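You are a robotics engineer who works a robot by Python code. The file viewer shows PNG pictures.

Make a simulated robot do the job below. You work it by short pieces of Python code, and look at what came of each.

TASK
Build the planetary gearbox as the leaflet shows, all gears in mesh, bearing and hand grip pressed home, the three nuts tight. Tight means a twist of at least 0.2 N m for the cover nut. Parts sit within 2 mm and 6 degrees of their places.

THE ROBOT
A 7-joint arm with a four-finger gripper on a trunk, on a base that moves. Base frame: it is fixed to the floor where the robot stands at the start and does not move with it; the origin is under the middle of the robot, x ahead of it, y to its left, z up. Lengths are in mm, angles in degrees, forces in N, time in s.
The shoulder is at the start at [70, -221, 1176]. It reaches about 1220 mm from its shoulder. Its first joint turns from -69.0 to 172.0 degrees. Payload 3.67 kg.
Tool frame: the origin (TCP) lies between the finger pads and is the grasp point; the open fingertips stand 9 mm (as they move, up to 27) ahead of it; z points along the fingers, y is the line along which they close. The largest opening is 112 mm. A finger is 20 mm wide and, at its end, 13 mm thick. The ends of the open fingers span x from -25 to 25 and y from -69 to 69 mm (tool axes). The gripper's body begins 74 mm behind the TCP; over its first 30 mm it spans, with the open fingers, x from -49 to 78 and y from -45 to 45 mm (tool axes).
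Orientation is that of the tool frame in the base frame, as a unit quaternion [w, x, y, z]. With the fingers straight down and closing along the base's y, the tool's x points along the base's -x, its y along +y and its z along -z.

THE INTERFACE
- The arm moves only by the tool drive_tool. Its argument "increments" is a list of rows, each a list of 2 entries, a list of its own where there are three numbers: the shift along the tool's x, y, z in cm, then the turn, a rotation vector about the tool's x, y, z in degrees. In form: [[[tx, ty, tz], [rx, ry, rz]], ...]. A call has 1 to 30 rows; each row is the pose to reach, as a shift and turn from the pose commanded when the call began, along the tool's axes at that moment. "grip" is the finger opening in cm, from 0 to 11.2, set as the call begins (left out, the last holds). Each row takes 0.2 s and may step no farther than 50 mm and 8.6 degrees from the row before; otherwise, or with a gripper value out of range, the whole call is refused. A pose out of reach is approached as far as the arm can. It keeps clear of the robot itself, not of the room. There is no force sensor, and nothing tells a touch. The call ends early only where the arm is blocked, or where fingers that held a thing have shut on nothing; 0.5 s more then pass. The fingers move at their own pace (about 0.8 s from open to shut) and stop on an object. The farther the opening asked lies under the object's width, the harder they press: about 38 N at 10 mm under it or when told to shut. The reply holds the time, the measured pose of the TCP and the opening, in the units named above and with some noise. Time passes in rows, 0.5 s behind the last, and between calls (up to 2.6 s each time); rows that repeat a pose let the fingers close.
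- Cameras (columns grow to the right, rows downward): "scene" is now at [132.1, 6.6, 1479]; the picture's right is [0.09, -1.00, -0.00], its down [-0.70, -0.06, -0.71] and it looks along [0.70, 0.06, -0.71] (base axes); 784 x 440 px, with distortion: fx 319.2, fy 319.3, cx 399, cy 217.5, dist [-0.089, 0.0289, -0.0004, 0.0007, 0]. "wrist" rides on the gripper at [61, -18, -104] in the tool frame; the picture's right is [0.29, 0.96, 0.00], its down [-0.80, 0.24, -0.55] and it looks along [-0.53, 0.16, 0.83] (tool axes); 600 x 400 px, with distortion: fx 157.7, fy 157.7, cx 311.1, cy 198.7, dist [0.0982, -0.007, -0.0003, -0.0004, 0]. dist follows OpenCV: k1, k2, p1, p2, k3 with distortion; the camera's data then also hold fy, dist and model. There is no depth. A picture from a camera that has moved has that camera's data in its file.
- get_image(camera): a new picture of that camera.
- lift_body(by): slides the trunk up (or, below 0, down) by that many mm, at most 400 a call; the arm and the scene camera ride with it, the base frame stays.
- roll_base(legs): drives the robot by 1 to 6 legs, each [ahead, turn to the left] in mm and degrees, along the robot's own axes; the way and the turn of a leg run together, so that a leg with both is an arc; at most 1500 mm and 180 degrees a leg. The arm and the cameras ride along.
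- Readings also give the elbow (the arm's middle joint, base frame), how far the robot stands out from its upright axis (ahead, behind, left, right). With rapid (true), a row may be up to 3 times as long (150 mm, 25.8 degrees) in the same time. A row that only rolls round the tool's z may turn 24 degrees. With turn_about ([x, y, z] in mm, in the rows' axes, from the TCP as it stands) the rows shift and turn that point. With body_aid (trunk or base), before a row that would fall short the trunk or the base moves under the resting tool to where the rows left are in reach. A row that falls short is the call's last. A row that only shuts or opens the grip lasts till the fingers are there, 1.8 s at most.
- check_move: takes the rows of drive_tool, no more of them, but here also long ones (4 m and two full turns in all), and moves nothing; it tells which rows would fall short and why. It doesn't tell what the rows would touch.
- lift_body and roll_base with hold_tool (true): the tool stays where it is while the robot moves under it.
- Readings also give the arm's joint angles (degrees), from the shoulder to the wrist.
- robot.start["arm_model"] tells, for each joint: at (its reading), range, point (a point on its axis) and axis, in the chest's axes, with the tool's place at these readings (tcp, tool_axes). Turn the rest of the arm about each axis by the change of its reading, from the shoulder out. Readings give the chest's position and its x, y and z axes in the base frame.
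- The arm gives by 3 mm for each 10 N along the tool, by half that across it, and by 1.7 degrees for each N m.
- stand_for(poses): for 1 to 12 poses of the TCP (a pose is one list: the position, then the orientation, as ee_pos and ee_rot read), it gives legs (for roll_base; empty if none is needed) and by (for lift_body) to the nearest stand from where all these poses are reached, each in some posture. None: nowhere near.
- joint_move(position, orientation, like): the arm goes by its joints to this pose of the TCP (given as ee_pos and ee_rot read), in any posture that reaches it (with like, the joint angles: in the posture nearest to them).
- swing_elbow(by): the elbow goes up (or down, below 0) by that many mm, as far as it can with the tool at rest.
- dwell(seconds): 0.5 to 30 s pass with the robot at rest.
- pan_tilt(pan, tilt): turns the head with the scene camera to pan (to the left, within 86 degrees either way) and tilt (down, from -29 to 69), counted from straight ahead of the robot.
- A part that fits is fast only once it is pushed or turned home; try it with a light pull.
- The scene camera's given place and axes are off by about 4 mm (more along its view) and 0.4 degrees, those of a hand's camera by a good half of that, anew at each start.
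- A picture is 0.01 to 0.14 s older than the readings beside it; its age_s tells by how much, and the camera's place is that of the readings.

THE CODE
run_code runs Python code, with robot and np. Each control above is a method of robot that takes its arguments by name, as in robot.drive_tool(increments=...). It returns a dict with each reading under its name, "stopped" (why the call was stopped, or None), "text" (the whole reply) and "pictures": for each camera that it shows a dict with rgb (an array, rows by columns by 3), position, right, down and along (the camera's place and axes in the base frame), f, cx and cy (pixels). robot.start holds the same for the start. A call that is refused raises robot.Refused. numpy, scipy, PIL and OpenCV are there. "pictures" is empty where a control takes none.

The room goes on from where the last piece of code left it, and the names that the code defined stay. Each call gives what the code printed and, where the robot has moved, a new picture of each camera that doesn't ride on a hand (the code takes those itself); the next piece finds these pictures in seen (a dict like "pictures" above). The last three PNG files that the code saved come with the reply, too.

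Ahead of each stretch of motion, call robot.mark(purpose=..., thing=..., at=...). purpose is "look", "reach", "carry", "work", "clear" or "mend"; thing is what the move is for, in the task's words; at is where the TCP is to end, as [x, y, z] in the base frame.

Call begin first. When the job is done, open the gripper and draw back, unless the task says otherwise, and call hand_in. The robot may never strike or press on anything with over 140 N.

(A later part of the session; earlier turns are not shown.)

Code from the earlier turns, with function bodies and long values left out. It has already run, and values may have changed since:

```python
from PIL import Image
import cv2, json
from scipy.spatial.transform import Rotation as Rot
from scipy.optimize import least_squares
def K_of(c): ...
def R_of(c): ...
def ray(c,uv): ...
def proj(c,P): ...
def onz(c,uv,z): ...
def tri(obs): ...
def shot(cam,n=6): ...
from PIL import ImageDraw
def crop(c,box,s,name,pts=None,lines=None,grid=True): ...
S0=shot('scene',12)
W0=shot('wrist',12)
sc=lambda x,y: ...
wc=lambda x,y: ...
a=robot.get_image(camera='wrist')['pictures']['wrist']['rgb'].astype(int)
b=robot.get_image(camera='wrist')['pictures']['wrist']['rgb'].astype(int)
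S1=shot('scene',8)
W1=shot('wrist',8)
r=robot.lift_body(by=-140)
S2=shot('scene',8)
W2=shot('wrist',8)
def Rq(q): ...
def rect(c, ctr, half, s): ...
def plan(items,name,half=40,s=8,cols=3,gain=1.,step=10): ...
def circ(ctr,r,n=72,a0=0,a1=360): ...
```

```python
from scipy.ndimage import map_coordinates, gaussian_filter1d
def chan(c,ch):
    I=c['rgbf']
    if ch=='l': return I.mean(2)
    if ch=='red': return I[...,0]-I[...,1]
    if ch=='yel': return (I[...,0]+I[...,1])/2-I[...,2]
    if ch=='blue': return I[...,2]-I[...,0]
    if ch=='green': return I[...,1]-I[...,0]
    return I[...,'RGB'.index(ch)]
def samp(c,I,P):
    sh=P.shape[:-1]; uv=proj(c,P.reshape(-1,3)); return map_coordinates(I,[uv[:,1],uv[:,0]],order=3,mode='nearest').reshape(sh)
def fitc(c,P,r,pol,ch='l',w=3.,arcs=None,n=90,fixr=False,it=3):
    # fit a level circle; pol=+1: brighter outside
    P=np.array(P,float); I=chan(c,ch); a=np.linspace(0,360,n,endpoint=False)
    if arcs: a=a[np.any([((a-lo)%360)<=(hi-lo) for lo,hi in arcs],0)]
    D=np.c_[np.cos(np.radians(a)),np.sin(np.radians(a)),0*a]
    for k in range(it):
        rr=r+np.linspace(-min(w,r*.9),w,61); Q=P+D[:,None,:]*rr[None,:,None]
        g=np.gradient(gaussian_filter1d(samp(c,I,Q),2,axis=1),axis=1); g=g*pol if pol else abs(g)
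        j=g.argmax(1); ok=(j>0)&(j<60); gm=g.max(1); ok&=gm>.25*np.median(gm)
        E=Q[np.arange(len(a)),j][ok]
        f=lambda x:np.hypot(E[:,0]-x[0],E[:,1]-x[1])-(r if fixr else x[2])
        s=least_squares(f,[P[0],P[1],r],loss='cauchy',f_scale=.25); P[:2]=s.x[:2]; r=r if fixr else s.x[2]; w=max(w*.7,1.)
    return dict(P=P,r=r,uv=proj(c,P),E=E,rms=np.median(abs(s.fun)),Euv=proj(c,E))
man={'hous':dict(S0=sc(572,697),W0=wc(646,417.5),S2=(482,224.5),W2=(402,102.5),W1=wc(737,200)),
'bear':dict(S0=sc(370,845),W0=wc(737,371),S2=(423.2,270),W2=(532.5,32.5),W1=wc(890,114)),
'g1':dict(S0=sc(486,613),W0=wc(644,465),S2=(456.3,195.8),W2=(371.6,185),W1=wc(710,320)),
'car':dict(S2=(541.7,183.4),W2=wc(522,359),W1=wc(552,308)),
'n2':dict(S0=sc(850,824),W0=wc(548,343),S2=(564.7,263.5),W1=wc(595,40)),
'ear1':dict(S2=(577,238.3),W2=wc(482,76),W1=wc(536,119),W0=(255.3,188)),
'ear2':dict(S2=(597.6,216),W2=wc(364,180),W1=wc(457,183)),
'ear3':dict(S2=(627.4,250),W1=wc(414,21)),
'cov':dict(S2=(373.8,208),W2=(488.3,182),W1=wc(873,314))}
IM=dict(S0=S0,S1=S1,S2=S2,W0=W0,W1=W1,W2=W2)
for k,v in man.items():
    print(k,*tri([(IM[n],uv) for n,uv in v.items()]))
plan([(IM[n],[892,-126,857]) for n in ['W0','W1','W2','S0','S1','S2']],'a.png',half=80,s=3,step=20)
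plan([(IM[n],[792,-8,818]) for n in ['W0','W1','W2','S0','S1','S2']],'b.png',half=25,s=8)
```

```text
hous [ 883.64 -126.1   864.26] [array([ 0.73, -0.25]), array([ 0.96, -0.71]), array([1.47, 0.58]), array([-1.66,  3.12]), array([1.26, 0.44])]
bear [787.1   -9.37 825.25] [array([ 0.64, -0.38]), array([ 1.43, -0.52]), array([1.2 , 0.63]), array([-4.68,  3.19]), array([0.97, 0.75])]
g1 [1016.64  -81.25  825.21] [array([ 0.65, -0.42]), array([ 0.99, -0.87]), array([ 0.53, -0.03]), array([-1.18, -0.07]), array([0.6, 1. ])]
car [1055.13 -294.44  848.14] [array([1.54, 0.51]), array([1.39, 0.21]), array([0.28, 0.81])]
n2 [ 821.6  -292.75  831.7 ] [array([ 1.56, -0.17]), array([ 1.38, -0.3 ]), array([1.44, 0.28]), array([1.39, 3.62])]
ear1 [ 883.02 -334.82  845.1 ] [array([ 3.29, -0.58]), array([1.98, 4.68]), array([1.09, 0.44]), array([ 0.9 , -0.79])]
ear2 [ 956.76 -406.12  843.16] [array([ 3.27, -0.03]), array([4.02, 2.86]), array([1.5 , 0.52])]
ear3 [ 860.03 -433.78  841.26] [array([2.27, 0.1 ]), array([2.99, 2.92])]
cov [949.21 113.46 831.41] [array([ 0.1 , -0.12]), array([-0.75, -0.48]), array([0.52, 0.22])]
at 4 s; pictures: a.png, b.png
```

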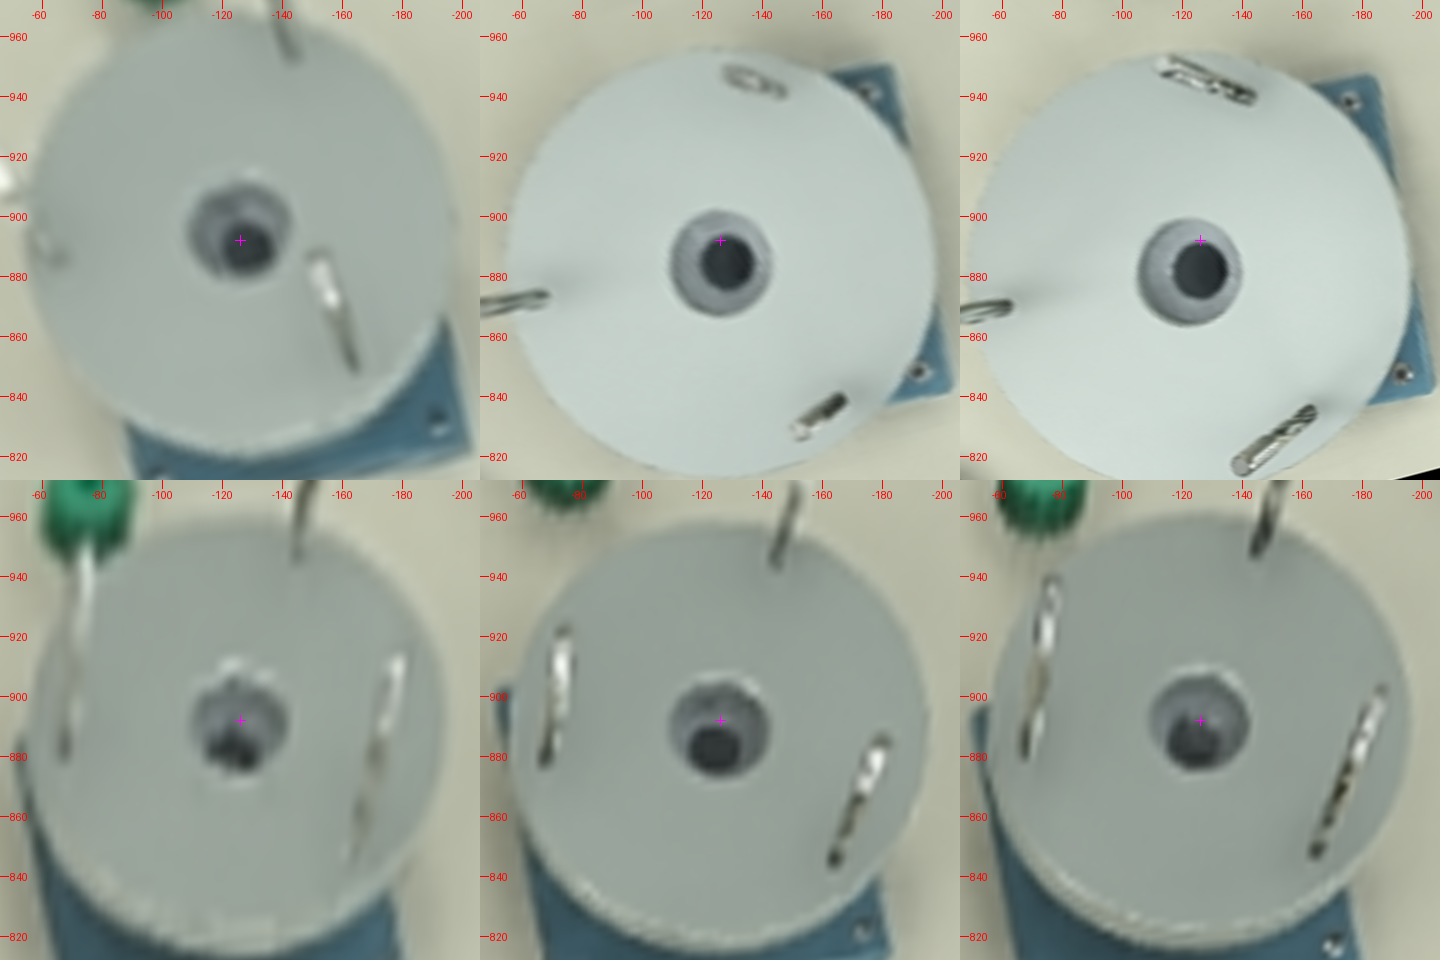

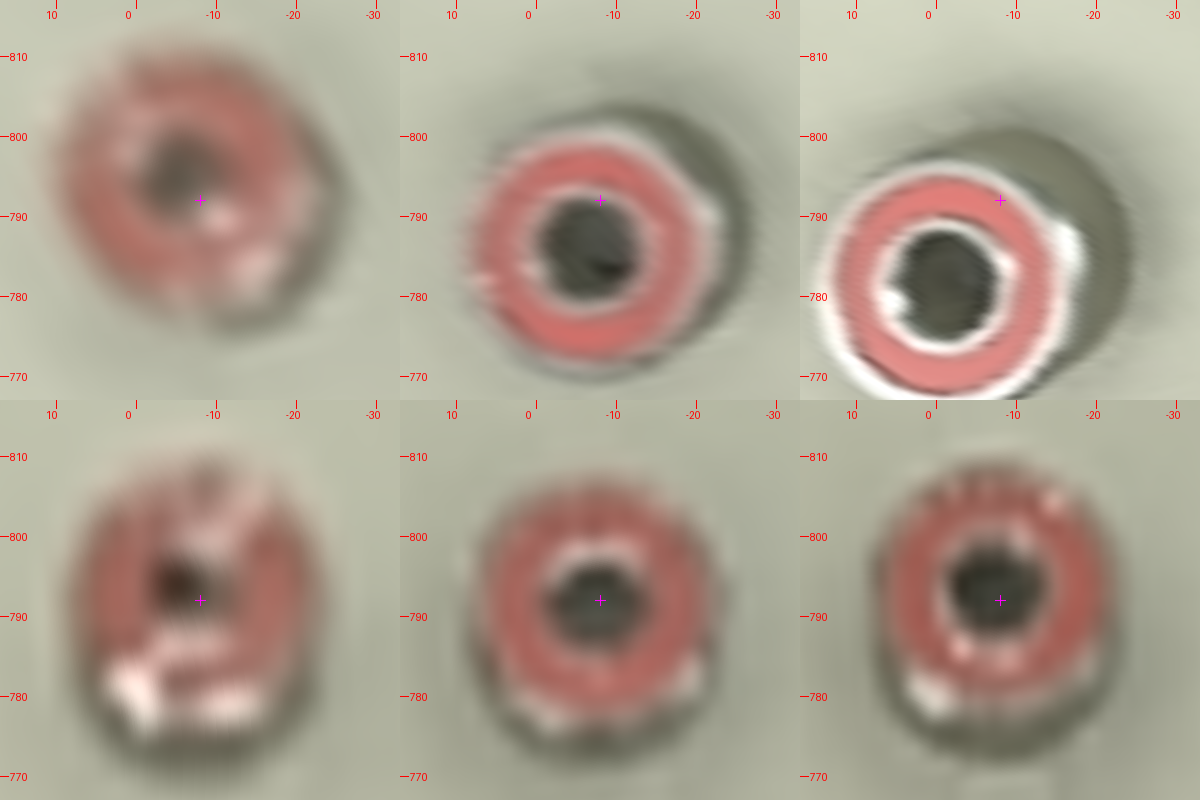

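```python
OBS={}  # feature -> {image: uv}
def addobs(f,n,uv): OBS.setdefault(f,{})[n]=np.array(uv,float)
spec={'hous':(16.5,1,'l',4),'bear':(13.5,-1,'red',3),'g1':(3.2,1,'l',2.5),'n2':(4,1,'l',2.5),'ear1':(3.7,1,'l',2.5),'ear2':(3.7,1,'l',2.5),'ear3':(3.7,1,'l',2.5),'cov':(4.5,1,'l',2.5)}
for k,(r0,pol,ch,w) in spec.items():
    P,_=tri([(IM[n],uv) for n,uv in man[k].items()]); v=dict(man[k])
    v['S1']=proj(S1,P)+(np.array(v['S2'])-proj(S2,P))*.9
    for n,uv in v.items():
        if n in('S0',) and k not in('hous','bear'): continue
        o=fitc(IM[n],onz(IM[n],uv,P[2]),r0,pol,ch,w); addobs(k,n,o['uv']); print(k,n,o['P'],round(o['r'],2),round(o['rms'],2),o['uv']-uv)
MNT={'W':np.zeros(6),'S':np.zeros(6)}; DP={}
def corr(c,m,dp=None):
    raw=c.get('raw',c); R=R_of(raw); o=dict(c); o['raw']={k:raw[k] for k in['position','right','down','along']}
    if dp is not None: m=m+dp
    o['position']=raw['position']+m[:3]@R; R2=Rot.from_rotvec(np.radians(m[3:])).as_matrix().T@R
    o['right'],o['down'],o['along']=R2; return o
PT={}
def BA(sp=.15,sr=.02,verbose=True,spx=.25):
    fs=[f for f in OBS if len(OBS[f])>=2]; ims=sorted({n for f in fs for n in OBS[f]})
    for f in fs:
        if f not in PT: PT[f]=tri([(IM[n],uv) for n,uv in OBS[f].items()])[0]
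    x0=np.r_[MNT['W'],MNT['S'],np.concatenate([PT[f] for f in fs]),np.concatenate([DP.get(n,np.zeros(6)) for n in ims])]
    idx={n:[i for i,f in enumerate(fs) if n in OBS[f]] for n in ims}; UV={n:np.array([OBS[fs[i]][n] for i in idx[n]]) for n in ims}
    def res(x,det=False):
        P=x[12:12+3*len(fs)].reshape(-1,3); d=x[12+3*len(fs):].reshape(-1,6); out=[]
        for j,n in enumerate(ims):
            e=proj(corr(IM[n],x[:6] if n[0]=='W' else x[6:12],d[j]),P[idx[n]])-UV[n]; out.append(e.ravel()/spx)
            if det: print(n,'dp',d[j],' '.join('%s(%.1f,%.1f)'%(fs[i],*q) for i,q in zip(idx[n],e) if det==2 or abs(q).max()>.5))
        out=np.concatenate(out); out=np.sign(out)*np.sqrt(8*(np.sqrt(1+out**2/4)-1))
        return np.r_[out,x[:3]/2.5,x[3:6]/.3,x[6:9]/5,x[9:12]/.5,(d[:,:3]/sp).ravel(),(d[:,3:]/sr).ravel()]
    s=least_squares(res,x0); x=s.x; MNT['W']=x[:6]; MNT['S']=x[6:12]; sd=np.sqrt(np.diag(np.linalg.inv(s.jac.T@s.jac)))
    for i,f in enumerate(fs): PT[f]=x[12+3*i:15+3*i]
    for j,n in enumerate(ims): DP[n]=x[12+3*len(fs):].reshape(-1,6)[j]
    print('cost',round(s.cost,1),'W',MNT['W'],sd[:6],'S',MNT['S'])
    if verbose:
        res(x,verbose)
        for i,f in enumerate(fs): print(f,PT[f],sd[12+3*i:15+3*i])
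def C(n): return corr(IM[n],MNT[n[0]],DP.get(n))
BA(verbose=2)
BA(sp=1,sr=.1,verbose=2)
```

```text
hous S0 [ 881.95 -124.51  864.26] 15.64 0.59 [0.23 0.08]
hous W0 [ 889.81 -127.88  864.26] 16.32 0.61 [-0.24  0.68]
hous S2 [ 883.83 -123.82  864.26] 15.87 0.3 [0.36 0.44]
hous W2 [ 881.77 -126.02  864.26] 17.23 0.25 [-0.67  1.46]
hous W1 [ 884.33 -128.43  864.26] 17.1 0.19 [0.04 0.47]
hous S1 [ 882.87 -124.04  864.26] 16.25 0.37 [0.48 0.72]
bear S0 [786.03  -7.58 825.25] 14.32 0.24 [ 0.01 -0.16]
bear W0 [791.86  -9.64 825.25] 14.42 0.23 [0.58 0.77]
bear S2 [788.26  -7.22 825.25] 13.27 0.12 [0.12 0.06]
bear W2 [784.    -7.06 825.25] 13.23 0.08 [ 0.14 -0.07]
bear W1 [787.45 -10.32 825.25] 13.18 0.26 [0.39 0.84]
bear S1 [787.66  -7.33 825.25] 13.48 0.12 [0.19 0.28]
g1 W0 [1026.08  -81.22  825.21] 3.58 0.09 [0.2  0.85]
g1 S2 [1016.04  -80.03  825.21] 3.22 0.21 [0.04 0.1 ]
g1 W2 [1016.6   -78.44  825.21] 3.93 0.12 [0.07 0.25]
g1 W1 [1016.77  -81.69  825.21] 3.68 0.18 [0.43 1.01]
g1 S1 [1015.5   -80.52  825.21] 3.86 0.13 [0.22 0.26]
n2 W0 [ 825.03 -295.91  831.7 ] 2.83 0.08 [0.08 0.46]
n2 S2 [ 821.68 -290.19  831.7 ] 3.02 0.16 [0.17 0.17]
n2 W1 [ 818.56 -296.2   831.7 ] 3.86 0.1 [-0.12 -0.02]
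n2 S1 [ 820.95 -289.95  831.7 ] 2.91 0.1 [0.16 0.42]
ear1 S2 [ 880.16 -327.34  845.1 ] 2.99 0.12 [0.2  0.22]
ear1 W2 [ 880.19 -336.66  845.1 ] 3.84 0.12 [0.3  0.41]
ear1 W1 [ 883.17 -336.74  845.1 ] 3.59 0.05 [0.05 0.09]
ear1 W0 [ 886.88 -336.56  845.1 ] 2.75 0.12 [0.15 0.15]
ear1 S1 [ 879.41 -328.04  845.1 ] 2.77 0.16 [0.55 0.55]
ear2 S2 [ 954.28 -398.61  843.16] 3.44 0.19 [0.41 0.53]
ear2 W2 [ 955.19 -409.57  843.16] 3.73 0.12 [0.74 0.33]
ear2 W1 [ 957.18 -408.36  843.16] 3.41 0.09 [0.32 0.3 ]
ear2 S1 [ 956.91 -399.5   843.16] 6.12 0.45 [ 0.4  -0.22]
ear3 S2 [ 859.47 -428.38  841.26] 3.25 0.24 [-0.16  0.16]
ear3 W1 [ 858.56 -437.76  841.26] 3.57 0.08 [0.14 0.17]
ear3 S1 [ 859.01 -428.71  841.26] 3.28 0.08 [0.1  0.33]
cov S2 [948.47 112.41 831.41] 5.0 0.08 [0.5  0.12]
cov W2 [949.96 116.11 831.41] 5.11 0.24 [0.15 0.22]
cov W1 [951.66 111.72 831.41] 5.02 0.21 [-0.81  0.94]
cov S1 [948.98 113.49 831.41] 4.07 0.19 [ 0.07 -0.04]
cost 21.0 W [0.86 0.51 1.7  0.45 0.33 0.15] [2.26 2.26 2.25 0.1  0.11 0.11] S [ 4.1  -0.22 -6.66  0.22 -0.06  0.06]
S0 dp [-0.02 -0.02  0.    0.01 -0.01 -0.  ] hous(-0.2,0.0) bear(0.0,-0.2)
S1 dp [ 0.02  0.03  0.01 -0.01  0.    0.  ] hous(0.0,-0.2) bear(0.0,-0.0) g1(-0.1,0.1) n2(0.0,0.1) ear1(-0.0,-0.2) ear2(0.0,0.5) ear3(-0.1,-0.0) cov(0.3,0.1)
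S2 dp [ 0.   -0.01 -0.02  0.    0.   -0.  ] hous(0.0,0.1) bear(-0.0,0.0) g1(0.1,-0.0) n2(-0.0,0.0) ear1(0.1,0.1) ear2(-0.1,-0.3) ear3(0.0,0.0) cov(-0.2,-0.1)
W0 dp [-0.02  0.07 -0.03 -0.01 -0.   -0.  ] hous(0.0,0.2) bear(0.3,0.1) g1(0.0,0.2) n2(-0.2,0.1) ear1(-0.3,0.0)
W1 dp [ 0.12 -0.15 -0.18  0.03  0.02  0.01] hous(0.2,-0.1) bear(0.2,-0.2) g1(-0.0,0.0) n2(0.1,0.0) ear1(0.1,-0.4) ear2(-0.0,-0.2) ear3(-0.0,-0.0) cov(0.1,0.0)
W2 dp [-0.09  0.08  0.22 -0.02 -0.01 -0.01] hous(-0.1,-0.0) bear(-0.2,-0.0) g1(-0.0,-0.1) ear1(0.1,0.2) ear2(-0.0,0.1) cov(-0.1,-0.0)
hous [ 881.21 -127.56  870.72] [2.31 2.36 2.39]
bear [785.2  -10.79 832.65] [2.35 2.42 2.39]
g1 [1010.13  -83.23  835.55] [2.38 2.41 2.53]
n2 [ 816.98 -292.07  840.51] [2.34 2.42 2.42]
ear1 [ 879.6  -332.7   848.92] [2.31 2.4  2.45]
ear2 [ 952.52 -402.02  849.91] [2.34 2.51 2.65]
ear3 [ 856.29 -431.23  848.02] [2.35 2.5  2.55]
cov [947.15 109.37 837.93] [2.38 2.51 2.52]
cost 7.7 W [0.84 0.34 1.09 0.16 0.04 0.06] [2.3  2.31 2.29 0.19 0.21 0.21] S [ 3.98 -0.07 -4.02  0.34  0.09 -0.03]
S0 dp [-0.11 -0.04  0.1   0.   -0.02  0.  ] hous(-0.1,0.1) bear(0.1,-0.1)
S1 dp [ 0.12  0.02  0.24 -0.02  0.01  0.02] hous(-0.0,-0.2) bear(-0.0,0.0) g1(-0.1,-0.0) n2(0.1,0.0) ear1(-0.0,-0.3) ear2(0.0,0.5) ear3(-0.0,-0.0) cov(0.2,0.1)
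S2 dp [ 0.15  0.02 -0.5   0.03  0.02 -0.02] hous(0.1,0.1) bear(0.0,0.1) g1(0.1,-0.1) n2(-0.0,0.0) ear1(0.1,0.1) ear2(-0.1,-0.3) ear3(0.0,0.0) cov(-0.1,-0.1)
W0 dp [ 0.16  0.05 -0.04  0.01  0.02 -0.  ] hous(0.0,0.0) bear(0.0,0.0) g1(0.0,-0.1) n2(-0.0,0.1) ear1(-0.0,-0.1)
W1 dp [ 0.47 -0.47 -0.4   0.04  0.    0.05] hous(0.0,0.0) bear(-0.0,-0.0) g1(-0.1,0.1) n2(0.0,0.0) ear1(0.0,-0.1) ear2(0.0,0.0) ear3(-0.0,-0.0) cov(0.0,0.0)
W2 dp [-0.49  0.47  0.61 -0.03 -0.02 -0.04] hous(-0.0,-0.0) bear(0.0,0.0) g1(0.0,-0.1) ear1(0.0,0.1) ear2(-0.1,0.0) cov(-0.0,0.0)
hous [ 883.17 -129.13  871.43] [2.64 2.75 2.9 ]
bear [787.81 -12.56 832.17] [2.73 2.91 3.05]
g1 [1012.07  -85.06  836.63] [2.92 2.93 3.26]
n2 [ 818.81 -293.24  841.9 ] [2.67 2.85 2.96]
ear1 [ 881.46 -333.84  850.32] [2.69 2.86 3.02]
ear2 [ 954.04 -403.11  851.74] [2.82 3.06 3.31]
ear3 [ 857.63 -431.81  850.21] [2.76 3.03 3.18]
cov [949.47 107.33 837.8 ] [2.97 3.16 3.39]
at 4 s; pictures: none, as the robot has not moved
```

```python
crop(W2,(160,115,250,215),10,'a.png')
crop(W2,(350,170,440,270),10,'b.png')
crop(S2,(495,55,615,175),10,'c.png')
```

```text
at 4 s; pictures: a.png, b.png, c.png
```

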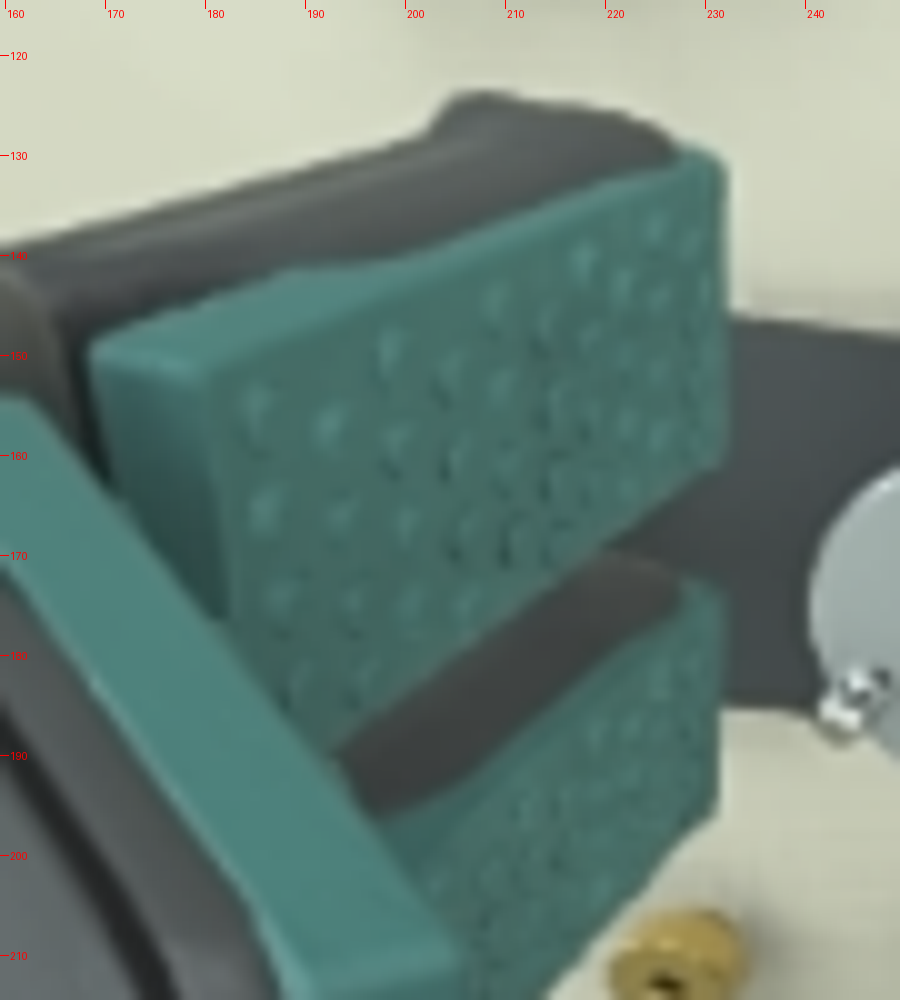

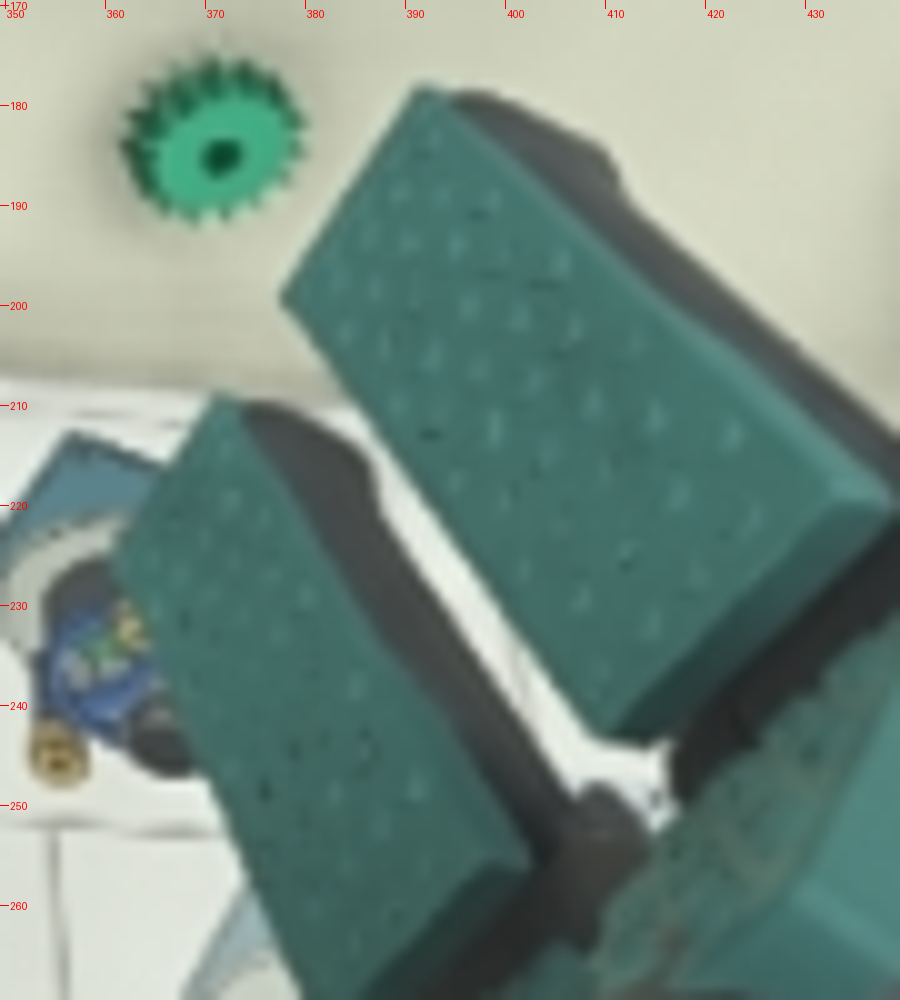

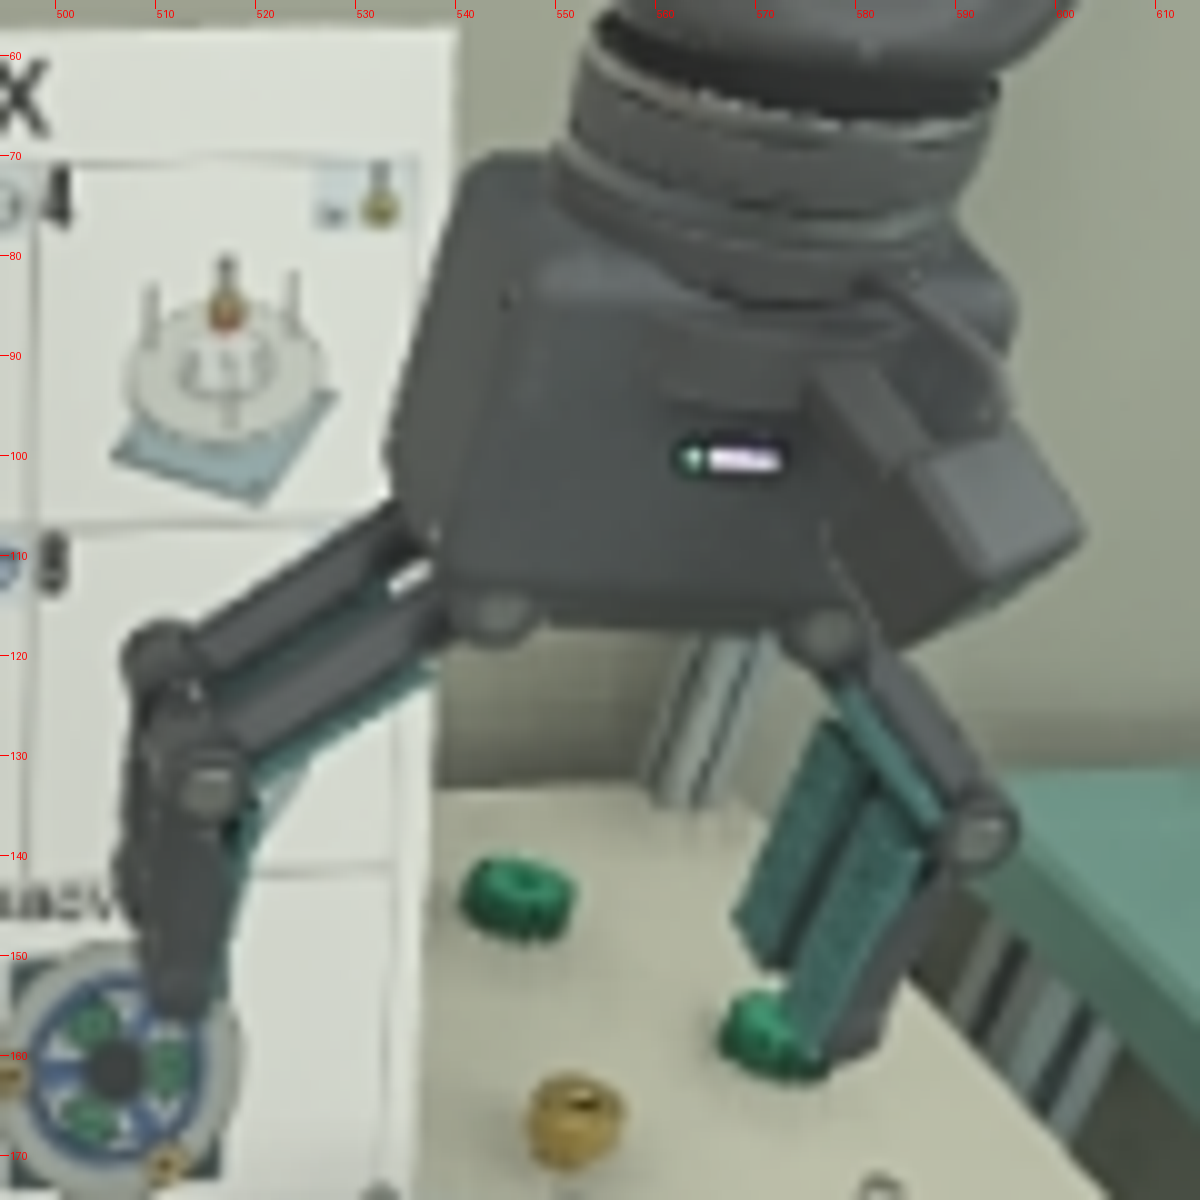

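```python
Rct=np.mean([R_of(W)@Rq(W['r']['ee_rot']) for W in [W0,W1,W2]],0)
CT0=dict(W2); CT0.update(position=np.array([60.5,-18.,-104.]),right=Rct[0],down=Rct[1],along=Rct[2])
uvp=np.array([(232.2,130.3),(231.8,160.8),(231.8,173.8),(231.3,196.2),(391.2,177.4),(377.2,199.2),(371.1,208.6),(360.3,226)])
sx=np.array([1,1,-1,-1]*2); big=np.array([1,0,0,1]*2); sy=np.array([-1]*4+[1]*4)
def f(x):
    P=np.c_[sx*np.where(big,x[6],x[7]),sy*56,np.full(8,9.)]
    return np.r_[(proj(corr(CT0,x[:6]),P)-uvp).ravel()/.3,(x[3:6]-[.25,.15,.1])/.2]
s=least_squares(f,np.r_[np.zeros(6),25,5]); print(s.x,s.fun*.3); CT=corr(CT0,s.x[:6]); print(CT['position'])
def onplane(c,uv,ax,val):
    d=ray(c,uv); p=c['position']; return p+d*(val-p[ax])/d[ax]
print('pad top',onplane(CT,(179.5,152),1,-56),onplane(CT,(433.5,219),1,56),onplane(CT,(409,243.5),1,56))
Tp=np.array([959.5,-226.3,1012.6]); R0=np.diag([-1.,1,-1])
for uv in [(544,115.5),(577,117.5),(515.5,133),(592,137.5),(510.5,120.5),(516,156),(577,161),(509.5,156),(582.5,159),(506.5,120.5),(506,141)]:
    print(uv,R0@(onplane(C('S2'),uv,0,Tp[0]-25)-Tp))
print('wrist piv',[onplane(CT,wc(*u),0,25) for u in [(252,281),(406,514),(892,597),(932,461)]])
def Rz(a): return Rot.from_euler('z',a,degrees=True).as_matrix()
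CMD=dict(p=Tp.copy(),yaw=0.15,tilt=np.zeros(2))
def Rtool(yaw,tilt): return Rot.from_rotvec(np.radians([tilt[0],tilt[1],0])).as_matrix()@Rz(yaw)@R0
def path(wps,v=38.,w=8.,blend=25.,acc=14.,tilt=None):
    t1=CMD['tilt'] if tilt is None else np.array(tilt,float)
    Q=[np.r_[CMD['p'],CMD['yaw'],CMD['tilt']]]
    for q in wps: Q.append(np.r_[q[:3],q[3] if len(q)>3 else Q[-1][3],t1])
    Q=np.array(Q,float); k=np.array([1,1,1,v/w,v/w,v/w]); L=lambda d:np.maximum(np.linalg.norm((d*k)[...,:3],axis=-1),np.linalg.norm((d*k)[...,3:],axis=-1))
    pts=[Q[0]]
    for i in range(1,len(Q)-1):
        la,lb=L(Q[i]-Q[i-1]),L(Q[i+1]-Q[i]); a=Q[i]+(Q[i-1]-Q[i])*min(blend/la,.45); b=Q[i]+(Q[i+1]-Q[i])*min(blend/lb,.45)
        pts+=[(1-t)**2*a+2*t*(1-t)*Q[i]+t*t*b for t in np.linspace(0,1,12)]
    pts=np.array(pts+[Q[-1]]); S=np.r_[0,np.cumsum(L(np.diff(pts,axis=0)))]
    for n in range(1,200):
        i=np.arange(n); st=np.minimum(v,acc*(np.minimum(i,n-1-i)+.6))
        if st.sum()>=S[-1]: break
    s=np.cumsum(st)/st.sum()*S[-1]
    return np.array([np.interp(s,S,pts[:,j]) for j in range(6)]).T
def rows_of(P):
    Rc=Rtool(CMD['yaw'],CMD['tilt']); out=[]
    for q in P:
        out.append([(Rc.T@(q[:3]-CMD['p'])/10).round(4).tolist(),np.degrees(Rot.from_matrix(Rc.T@Rtool(q[3],q[4:6])).as_rotvec()).round(4).tolist()])
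    return out
AM=robot.start['arm_model']
def fk(j):
    p=np.array(AM['tcp'],float); R=np.array(AM['tool_axes']).T
    for i in range(6,-1,-1):
        a=np.array(AM['axis'][i]); M=Rot.from_rotvec(a/np.linalg.norm(a)*np.radians(j[i]-AM['at'][i])).as_matrix(); o=np.array(AM['point'][i]); p=o+M@(p-o); R=M@R
    return p,R
LOG=[]
def run(P,grip=None,quiet=False):
    P=np.array(P,float)
    for i in range(0,len(P),30):
        kw={} if grip is None or i else dict(grip=grip/10)
        r=robot.drive_tool(increments=rows_of(P[i:i+30]),**kw); q=P[i:i+30][-1]; CMD.update(p=q[:3].copy(),yaw=q[3],tilt=q[4:6].copy())
        r={k:v for k,v in r.items() if k!='pictures'}; r['cmd']=q.copy(); LOG.append(r)
        if r['stopped']: print('STOPPED',r['text']); break
    Rc=Rtool(CMD['yaw'],CMD['tilt']); pf,Rf=fk(r['joint angles']); pf=Rz(.15)@pf+[285.6,.5,1035.7+(-r['trunk travel left (down, up)'][0]-484)]
    r['dfk']=pf-CMD['p']; r['drot']=np.degrees(Rot.from_matrix(Rq(r['ee_rot'])@Rc.T).as_rotvec()); r['drotfk']=np.degrees(Rot.from_matrix(Rz(.15)@Rf@Rc.T).as_rotvec())
    if not quiet: print('t',r['t'],'cmd',q[:4],'err',np.array(r['ee_pos'])-CMD['p'],'fk',r['dfk'],'rot',r['drot'],r['drotfk'],'gap',r['finger_gap'],'j',r['joint angles'],r['trunk travel left (down, up)'][0])
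    return r
def go(wps,grip=None,hold=0,quiet=False,**kw):
    P=path(wps,**kw); return run(np.r_[P,np.repeat(P[-1:],hold,0)],grip,quiet)
def here(): return np.r_[CMD['p'],CMD['yaw'],CMD['tilt']]
def setgrip(g): return run([here()],g)
def chk(wps,**kw): print(robot.check_move(increments=rows_of(path(wps,**kw)[:30]))['text'])
cnt=[2]
def snap(scene=True,n=8):
    cnt[0]+=1; k=cnt[0]; W=shot('wrist',n); W['r']=LOG[-1]; IM['W%d'%k]=W
    if scene: IM['S%d'%k]=shot('scene',n); IM['S%d'%k]['r']=LOG[-1]
    print('snap',k); return k
chk([(880,-128,965,13),(787,-12,930,13),(787,-12,850,13)])
```

```text
[ 1.54 -0.51  6.39  0.3   0.11  0.27 25.    4.99] [-0.1  -0.04  0.19 -0.01 -0.   -0.08 -0.06  0.05  0.17  0.06 -0.09  0.09 -0.1   0.2  -0.04 -0.27  0.07 -0.06  0.25]
[ 57.97 -15.63 -98.39]
pad top [ 25.68 -56.   -37.46] [ 24.94  56.   -37.13] [  6.31  56.   -36.86]
(544, 115.5) [ 25.    26.72 -80.82]
(577, 117.5) [ 25.   -29.92 -81.16]
(515.5, 133) [ 25.    66.61 -44.3 ]
(592, 137.5) [ 25.   -70.39 -45.32]
(510.5, 120.5) [ 25.    80.98 -67.75]
(516, 156) [25.   53.92  3.51]
(577, 161) [ 25.   -62.59   5.8 ]
(509.5, 156) [25.   65.96  4.4 ]
(582.5, 159) [ 25.   -71.09   0.6 ]
(506.5, 120.5) [ 25.    87.81 -67.3 ]
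(506, 141) [ 25.    79.66 -27.03]
wrist piv [array([ 25.  , -70.8 , -37.94]), array([ 25.  , -28.46, -76.86]), array([ 25.  ,  29.48, -76.25]), array([ 25.  ,  69.85, -40.15])]
every row is in reach
at 4 s; pictures: scene
```

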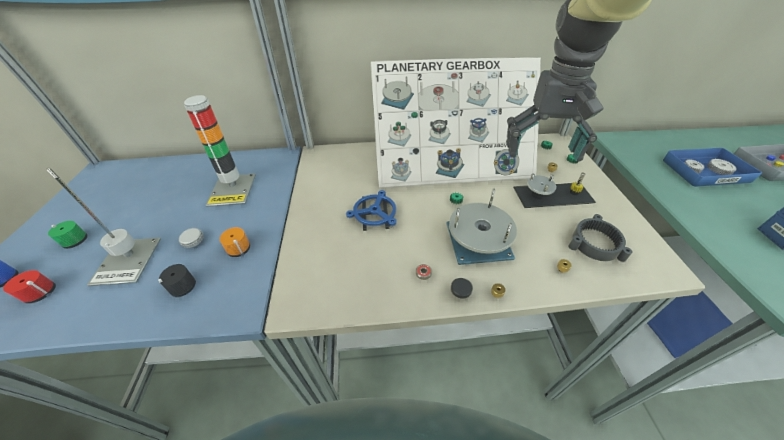

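```python
MW=s.x[:6].copy()
tip=lambda g: -28.5+np.sqrt(55.8**2-(g/2-14.7)**2)
robot.mark(purpose='reach',thing='bearing',at=[789,-11,860])
go([(884,-128,955,6)]); k=snap()
go([(820,-50,955,11),(789,-11,925,13),(789,-11,890,13)],grip=52); k=snap()
crop(IM['W3'],(150,20,480,290),4,'a.png')
crop(IM['W4'],(150,20,480,290),4,'b.png')
crop(IM['S4'],(360,45,640,310),5,'c.png')
```

```text
t 6.1 cmd [ 884. -128.  955.    6.] err [ 1.6 -0.5  0.1] fk [ 0.12  1.31 -0.1 ] rot [-0.11 -0.12 -0.27] [-0.03 -0.08 -0.22] gap 111.9 j [162.4, -5.5, 7.9, 121.4, 4.3, -40.4, 0.3] -484.0
snap 3
t 8.9 cmd [789. -11. 890.  13.] err [ 1.2  1.1 -2.4] fk [ 0.34  1.7  -1.27] rot [-0.01  0.11 -0.26] [-0.03  0.03 -0.2 ] gap 51.6 j [161.9, -9.5, 24.0, 130.3, 2.0, -29.4, 11.3] -484.0
snap 4
at 9 s; pictures: scene, a.png, b.png, c.png
```

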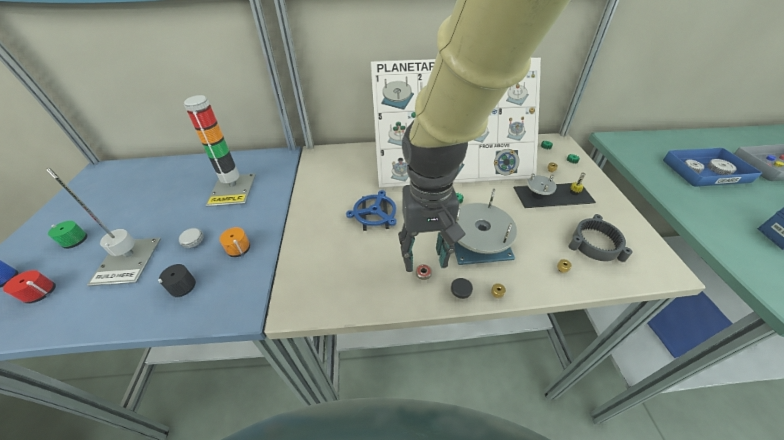

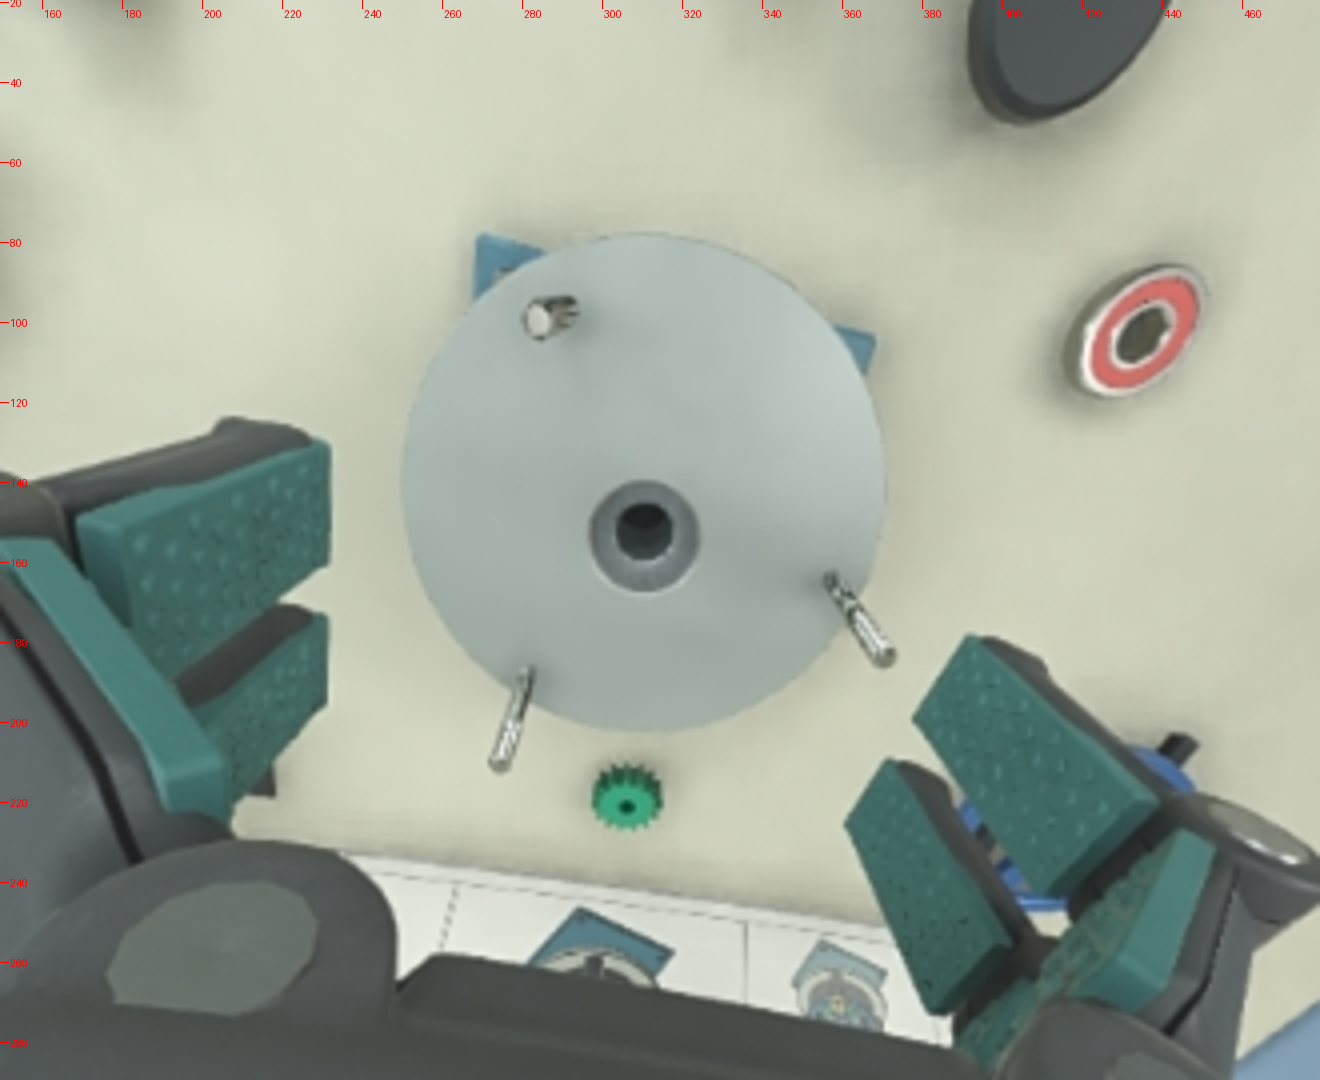

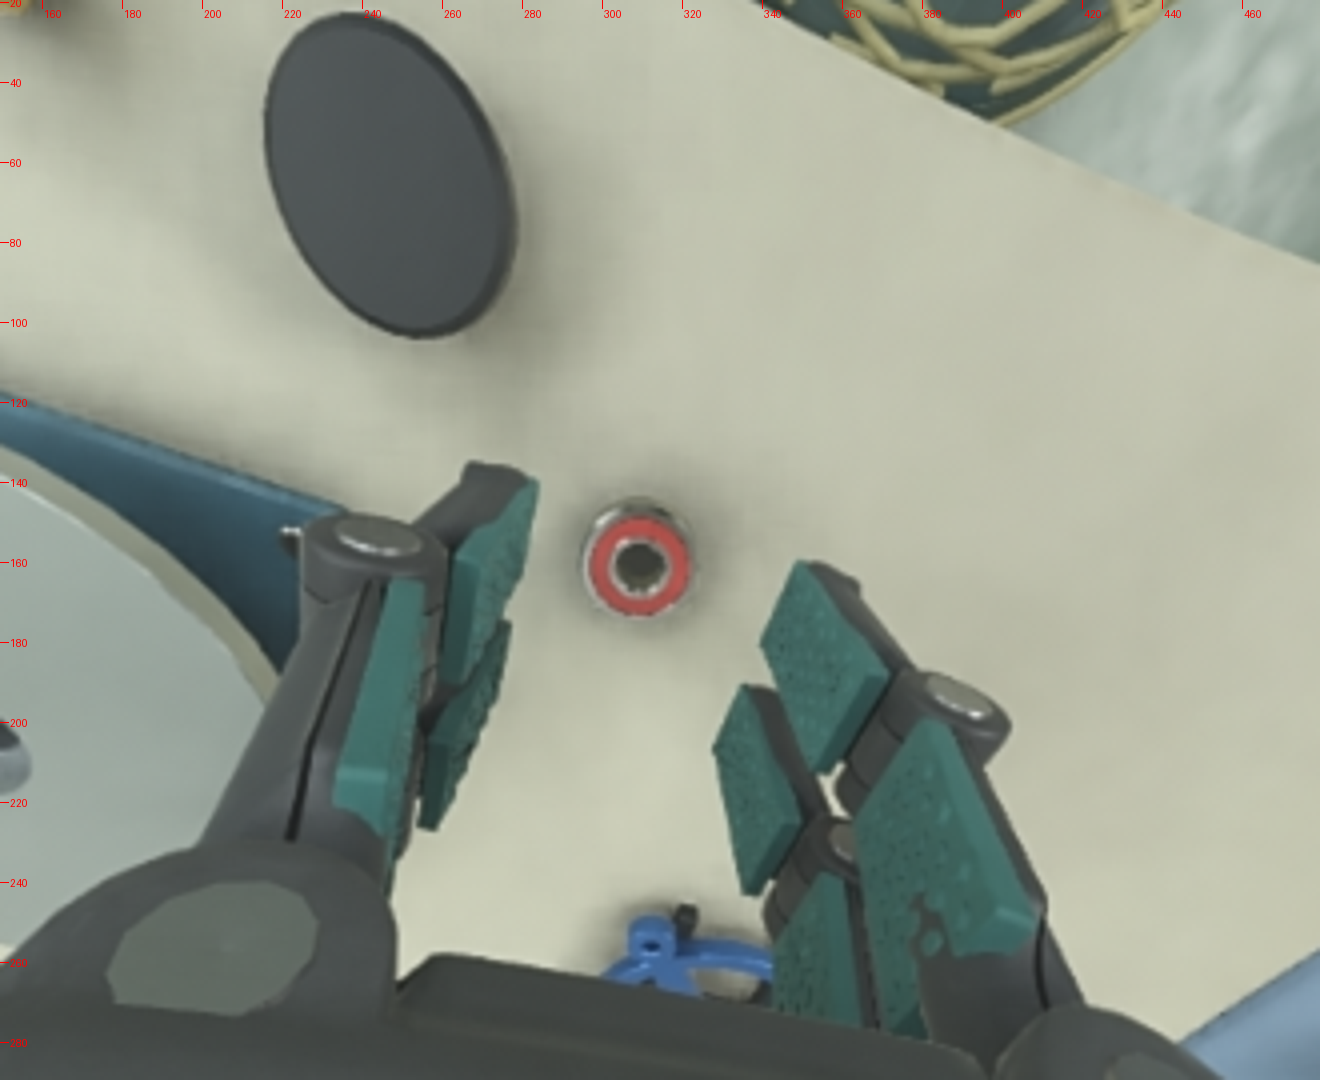

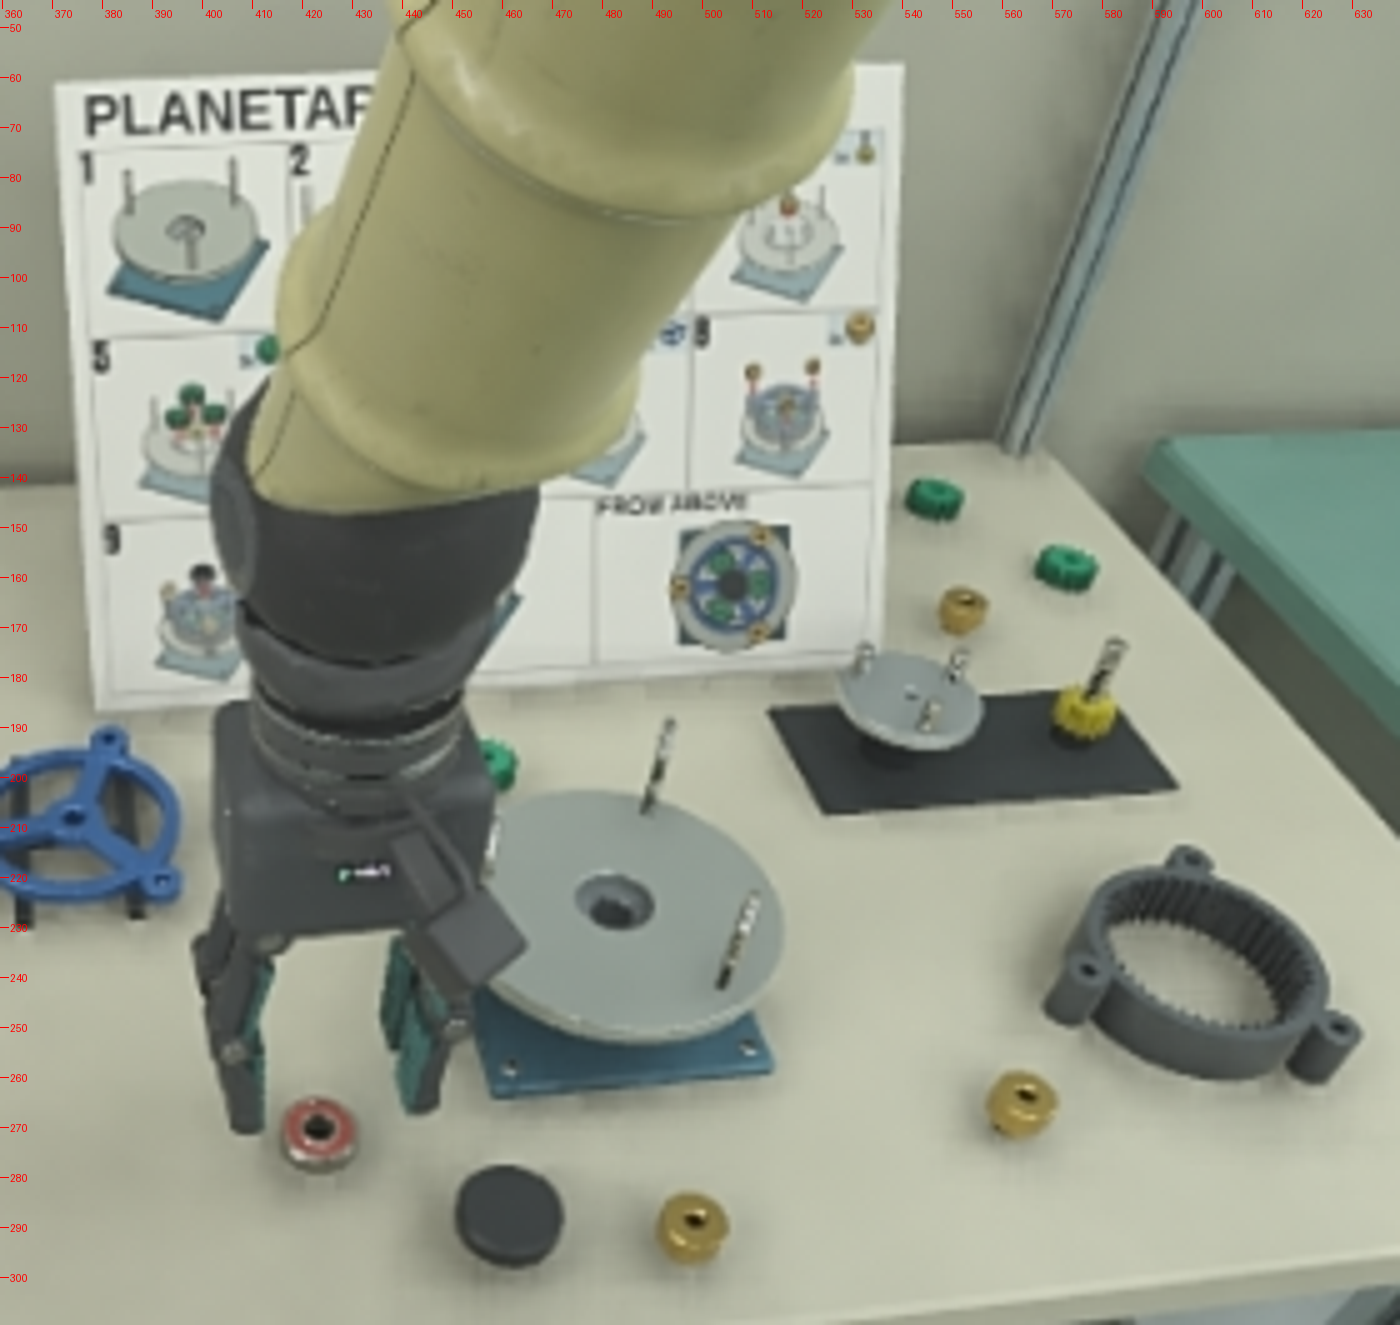

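```python
def toolraw(n):
    W=IM[n]; R=R_of(W).T@R_of(CT0); return W['position']-R@CT0['position'],R
for n in ['W3','W4']:
    p,R=toolraw(n); q=IM[n]['r']['cmd']; print(n,p-q[:3],np.degrees(Rot.from_matrix(R@Rtool(q[3],q[4:]).T).as_rotvec()))
for n in ['S2','S3','S4']: print(IM[n]['position'],IM[n]['along']*100)
MNT['W']=MW.copy(); DP.clear()
plan([(C(n),[885,-127,867]) for n in ['W2','W3']],'a.png',half=85,s=5,step=20)
plan([(C(n),[789,-11,828]) for n in ['W2','W3','W4']],'b.png',half=25,s=10,step=5)
for uv,x in [((284,139.5),25),((277,174.5),-5),((349,159.3),25),((339.3,180.5),5),((335,190),-5),((327.3,206.5),-25)]: print(onplane(CT,uv,2,tip(52)))
```

```text
W3 [ 2.25 -0.18 -0.68] [ 0.04 -0.19 -0.27]
W4 [ 1.67  0.32 -2.42] [ 0.05 -0.06 -0.12]
[ 417.4    7.4 1339.1] [ 70.42   6.3  -70.72]
[ 417.4    7.6 1339.1] [ 70.42   6.28 -70.72]
[ 417.5    7.7 1339.2] [ 70.42   6.29 -70.73]
[ 24.78 -26.4   26.14]
[ -4.81 -26.78  26.14]
[24.71 26.56 26.14]
[ 5.   26.36 26.14]
[-5.02 26.28 26.14]
[-24.5   25.87  26.14]
at 9 s; pictures: a.png, b.png
```

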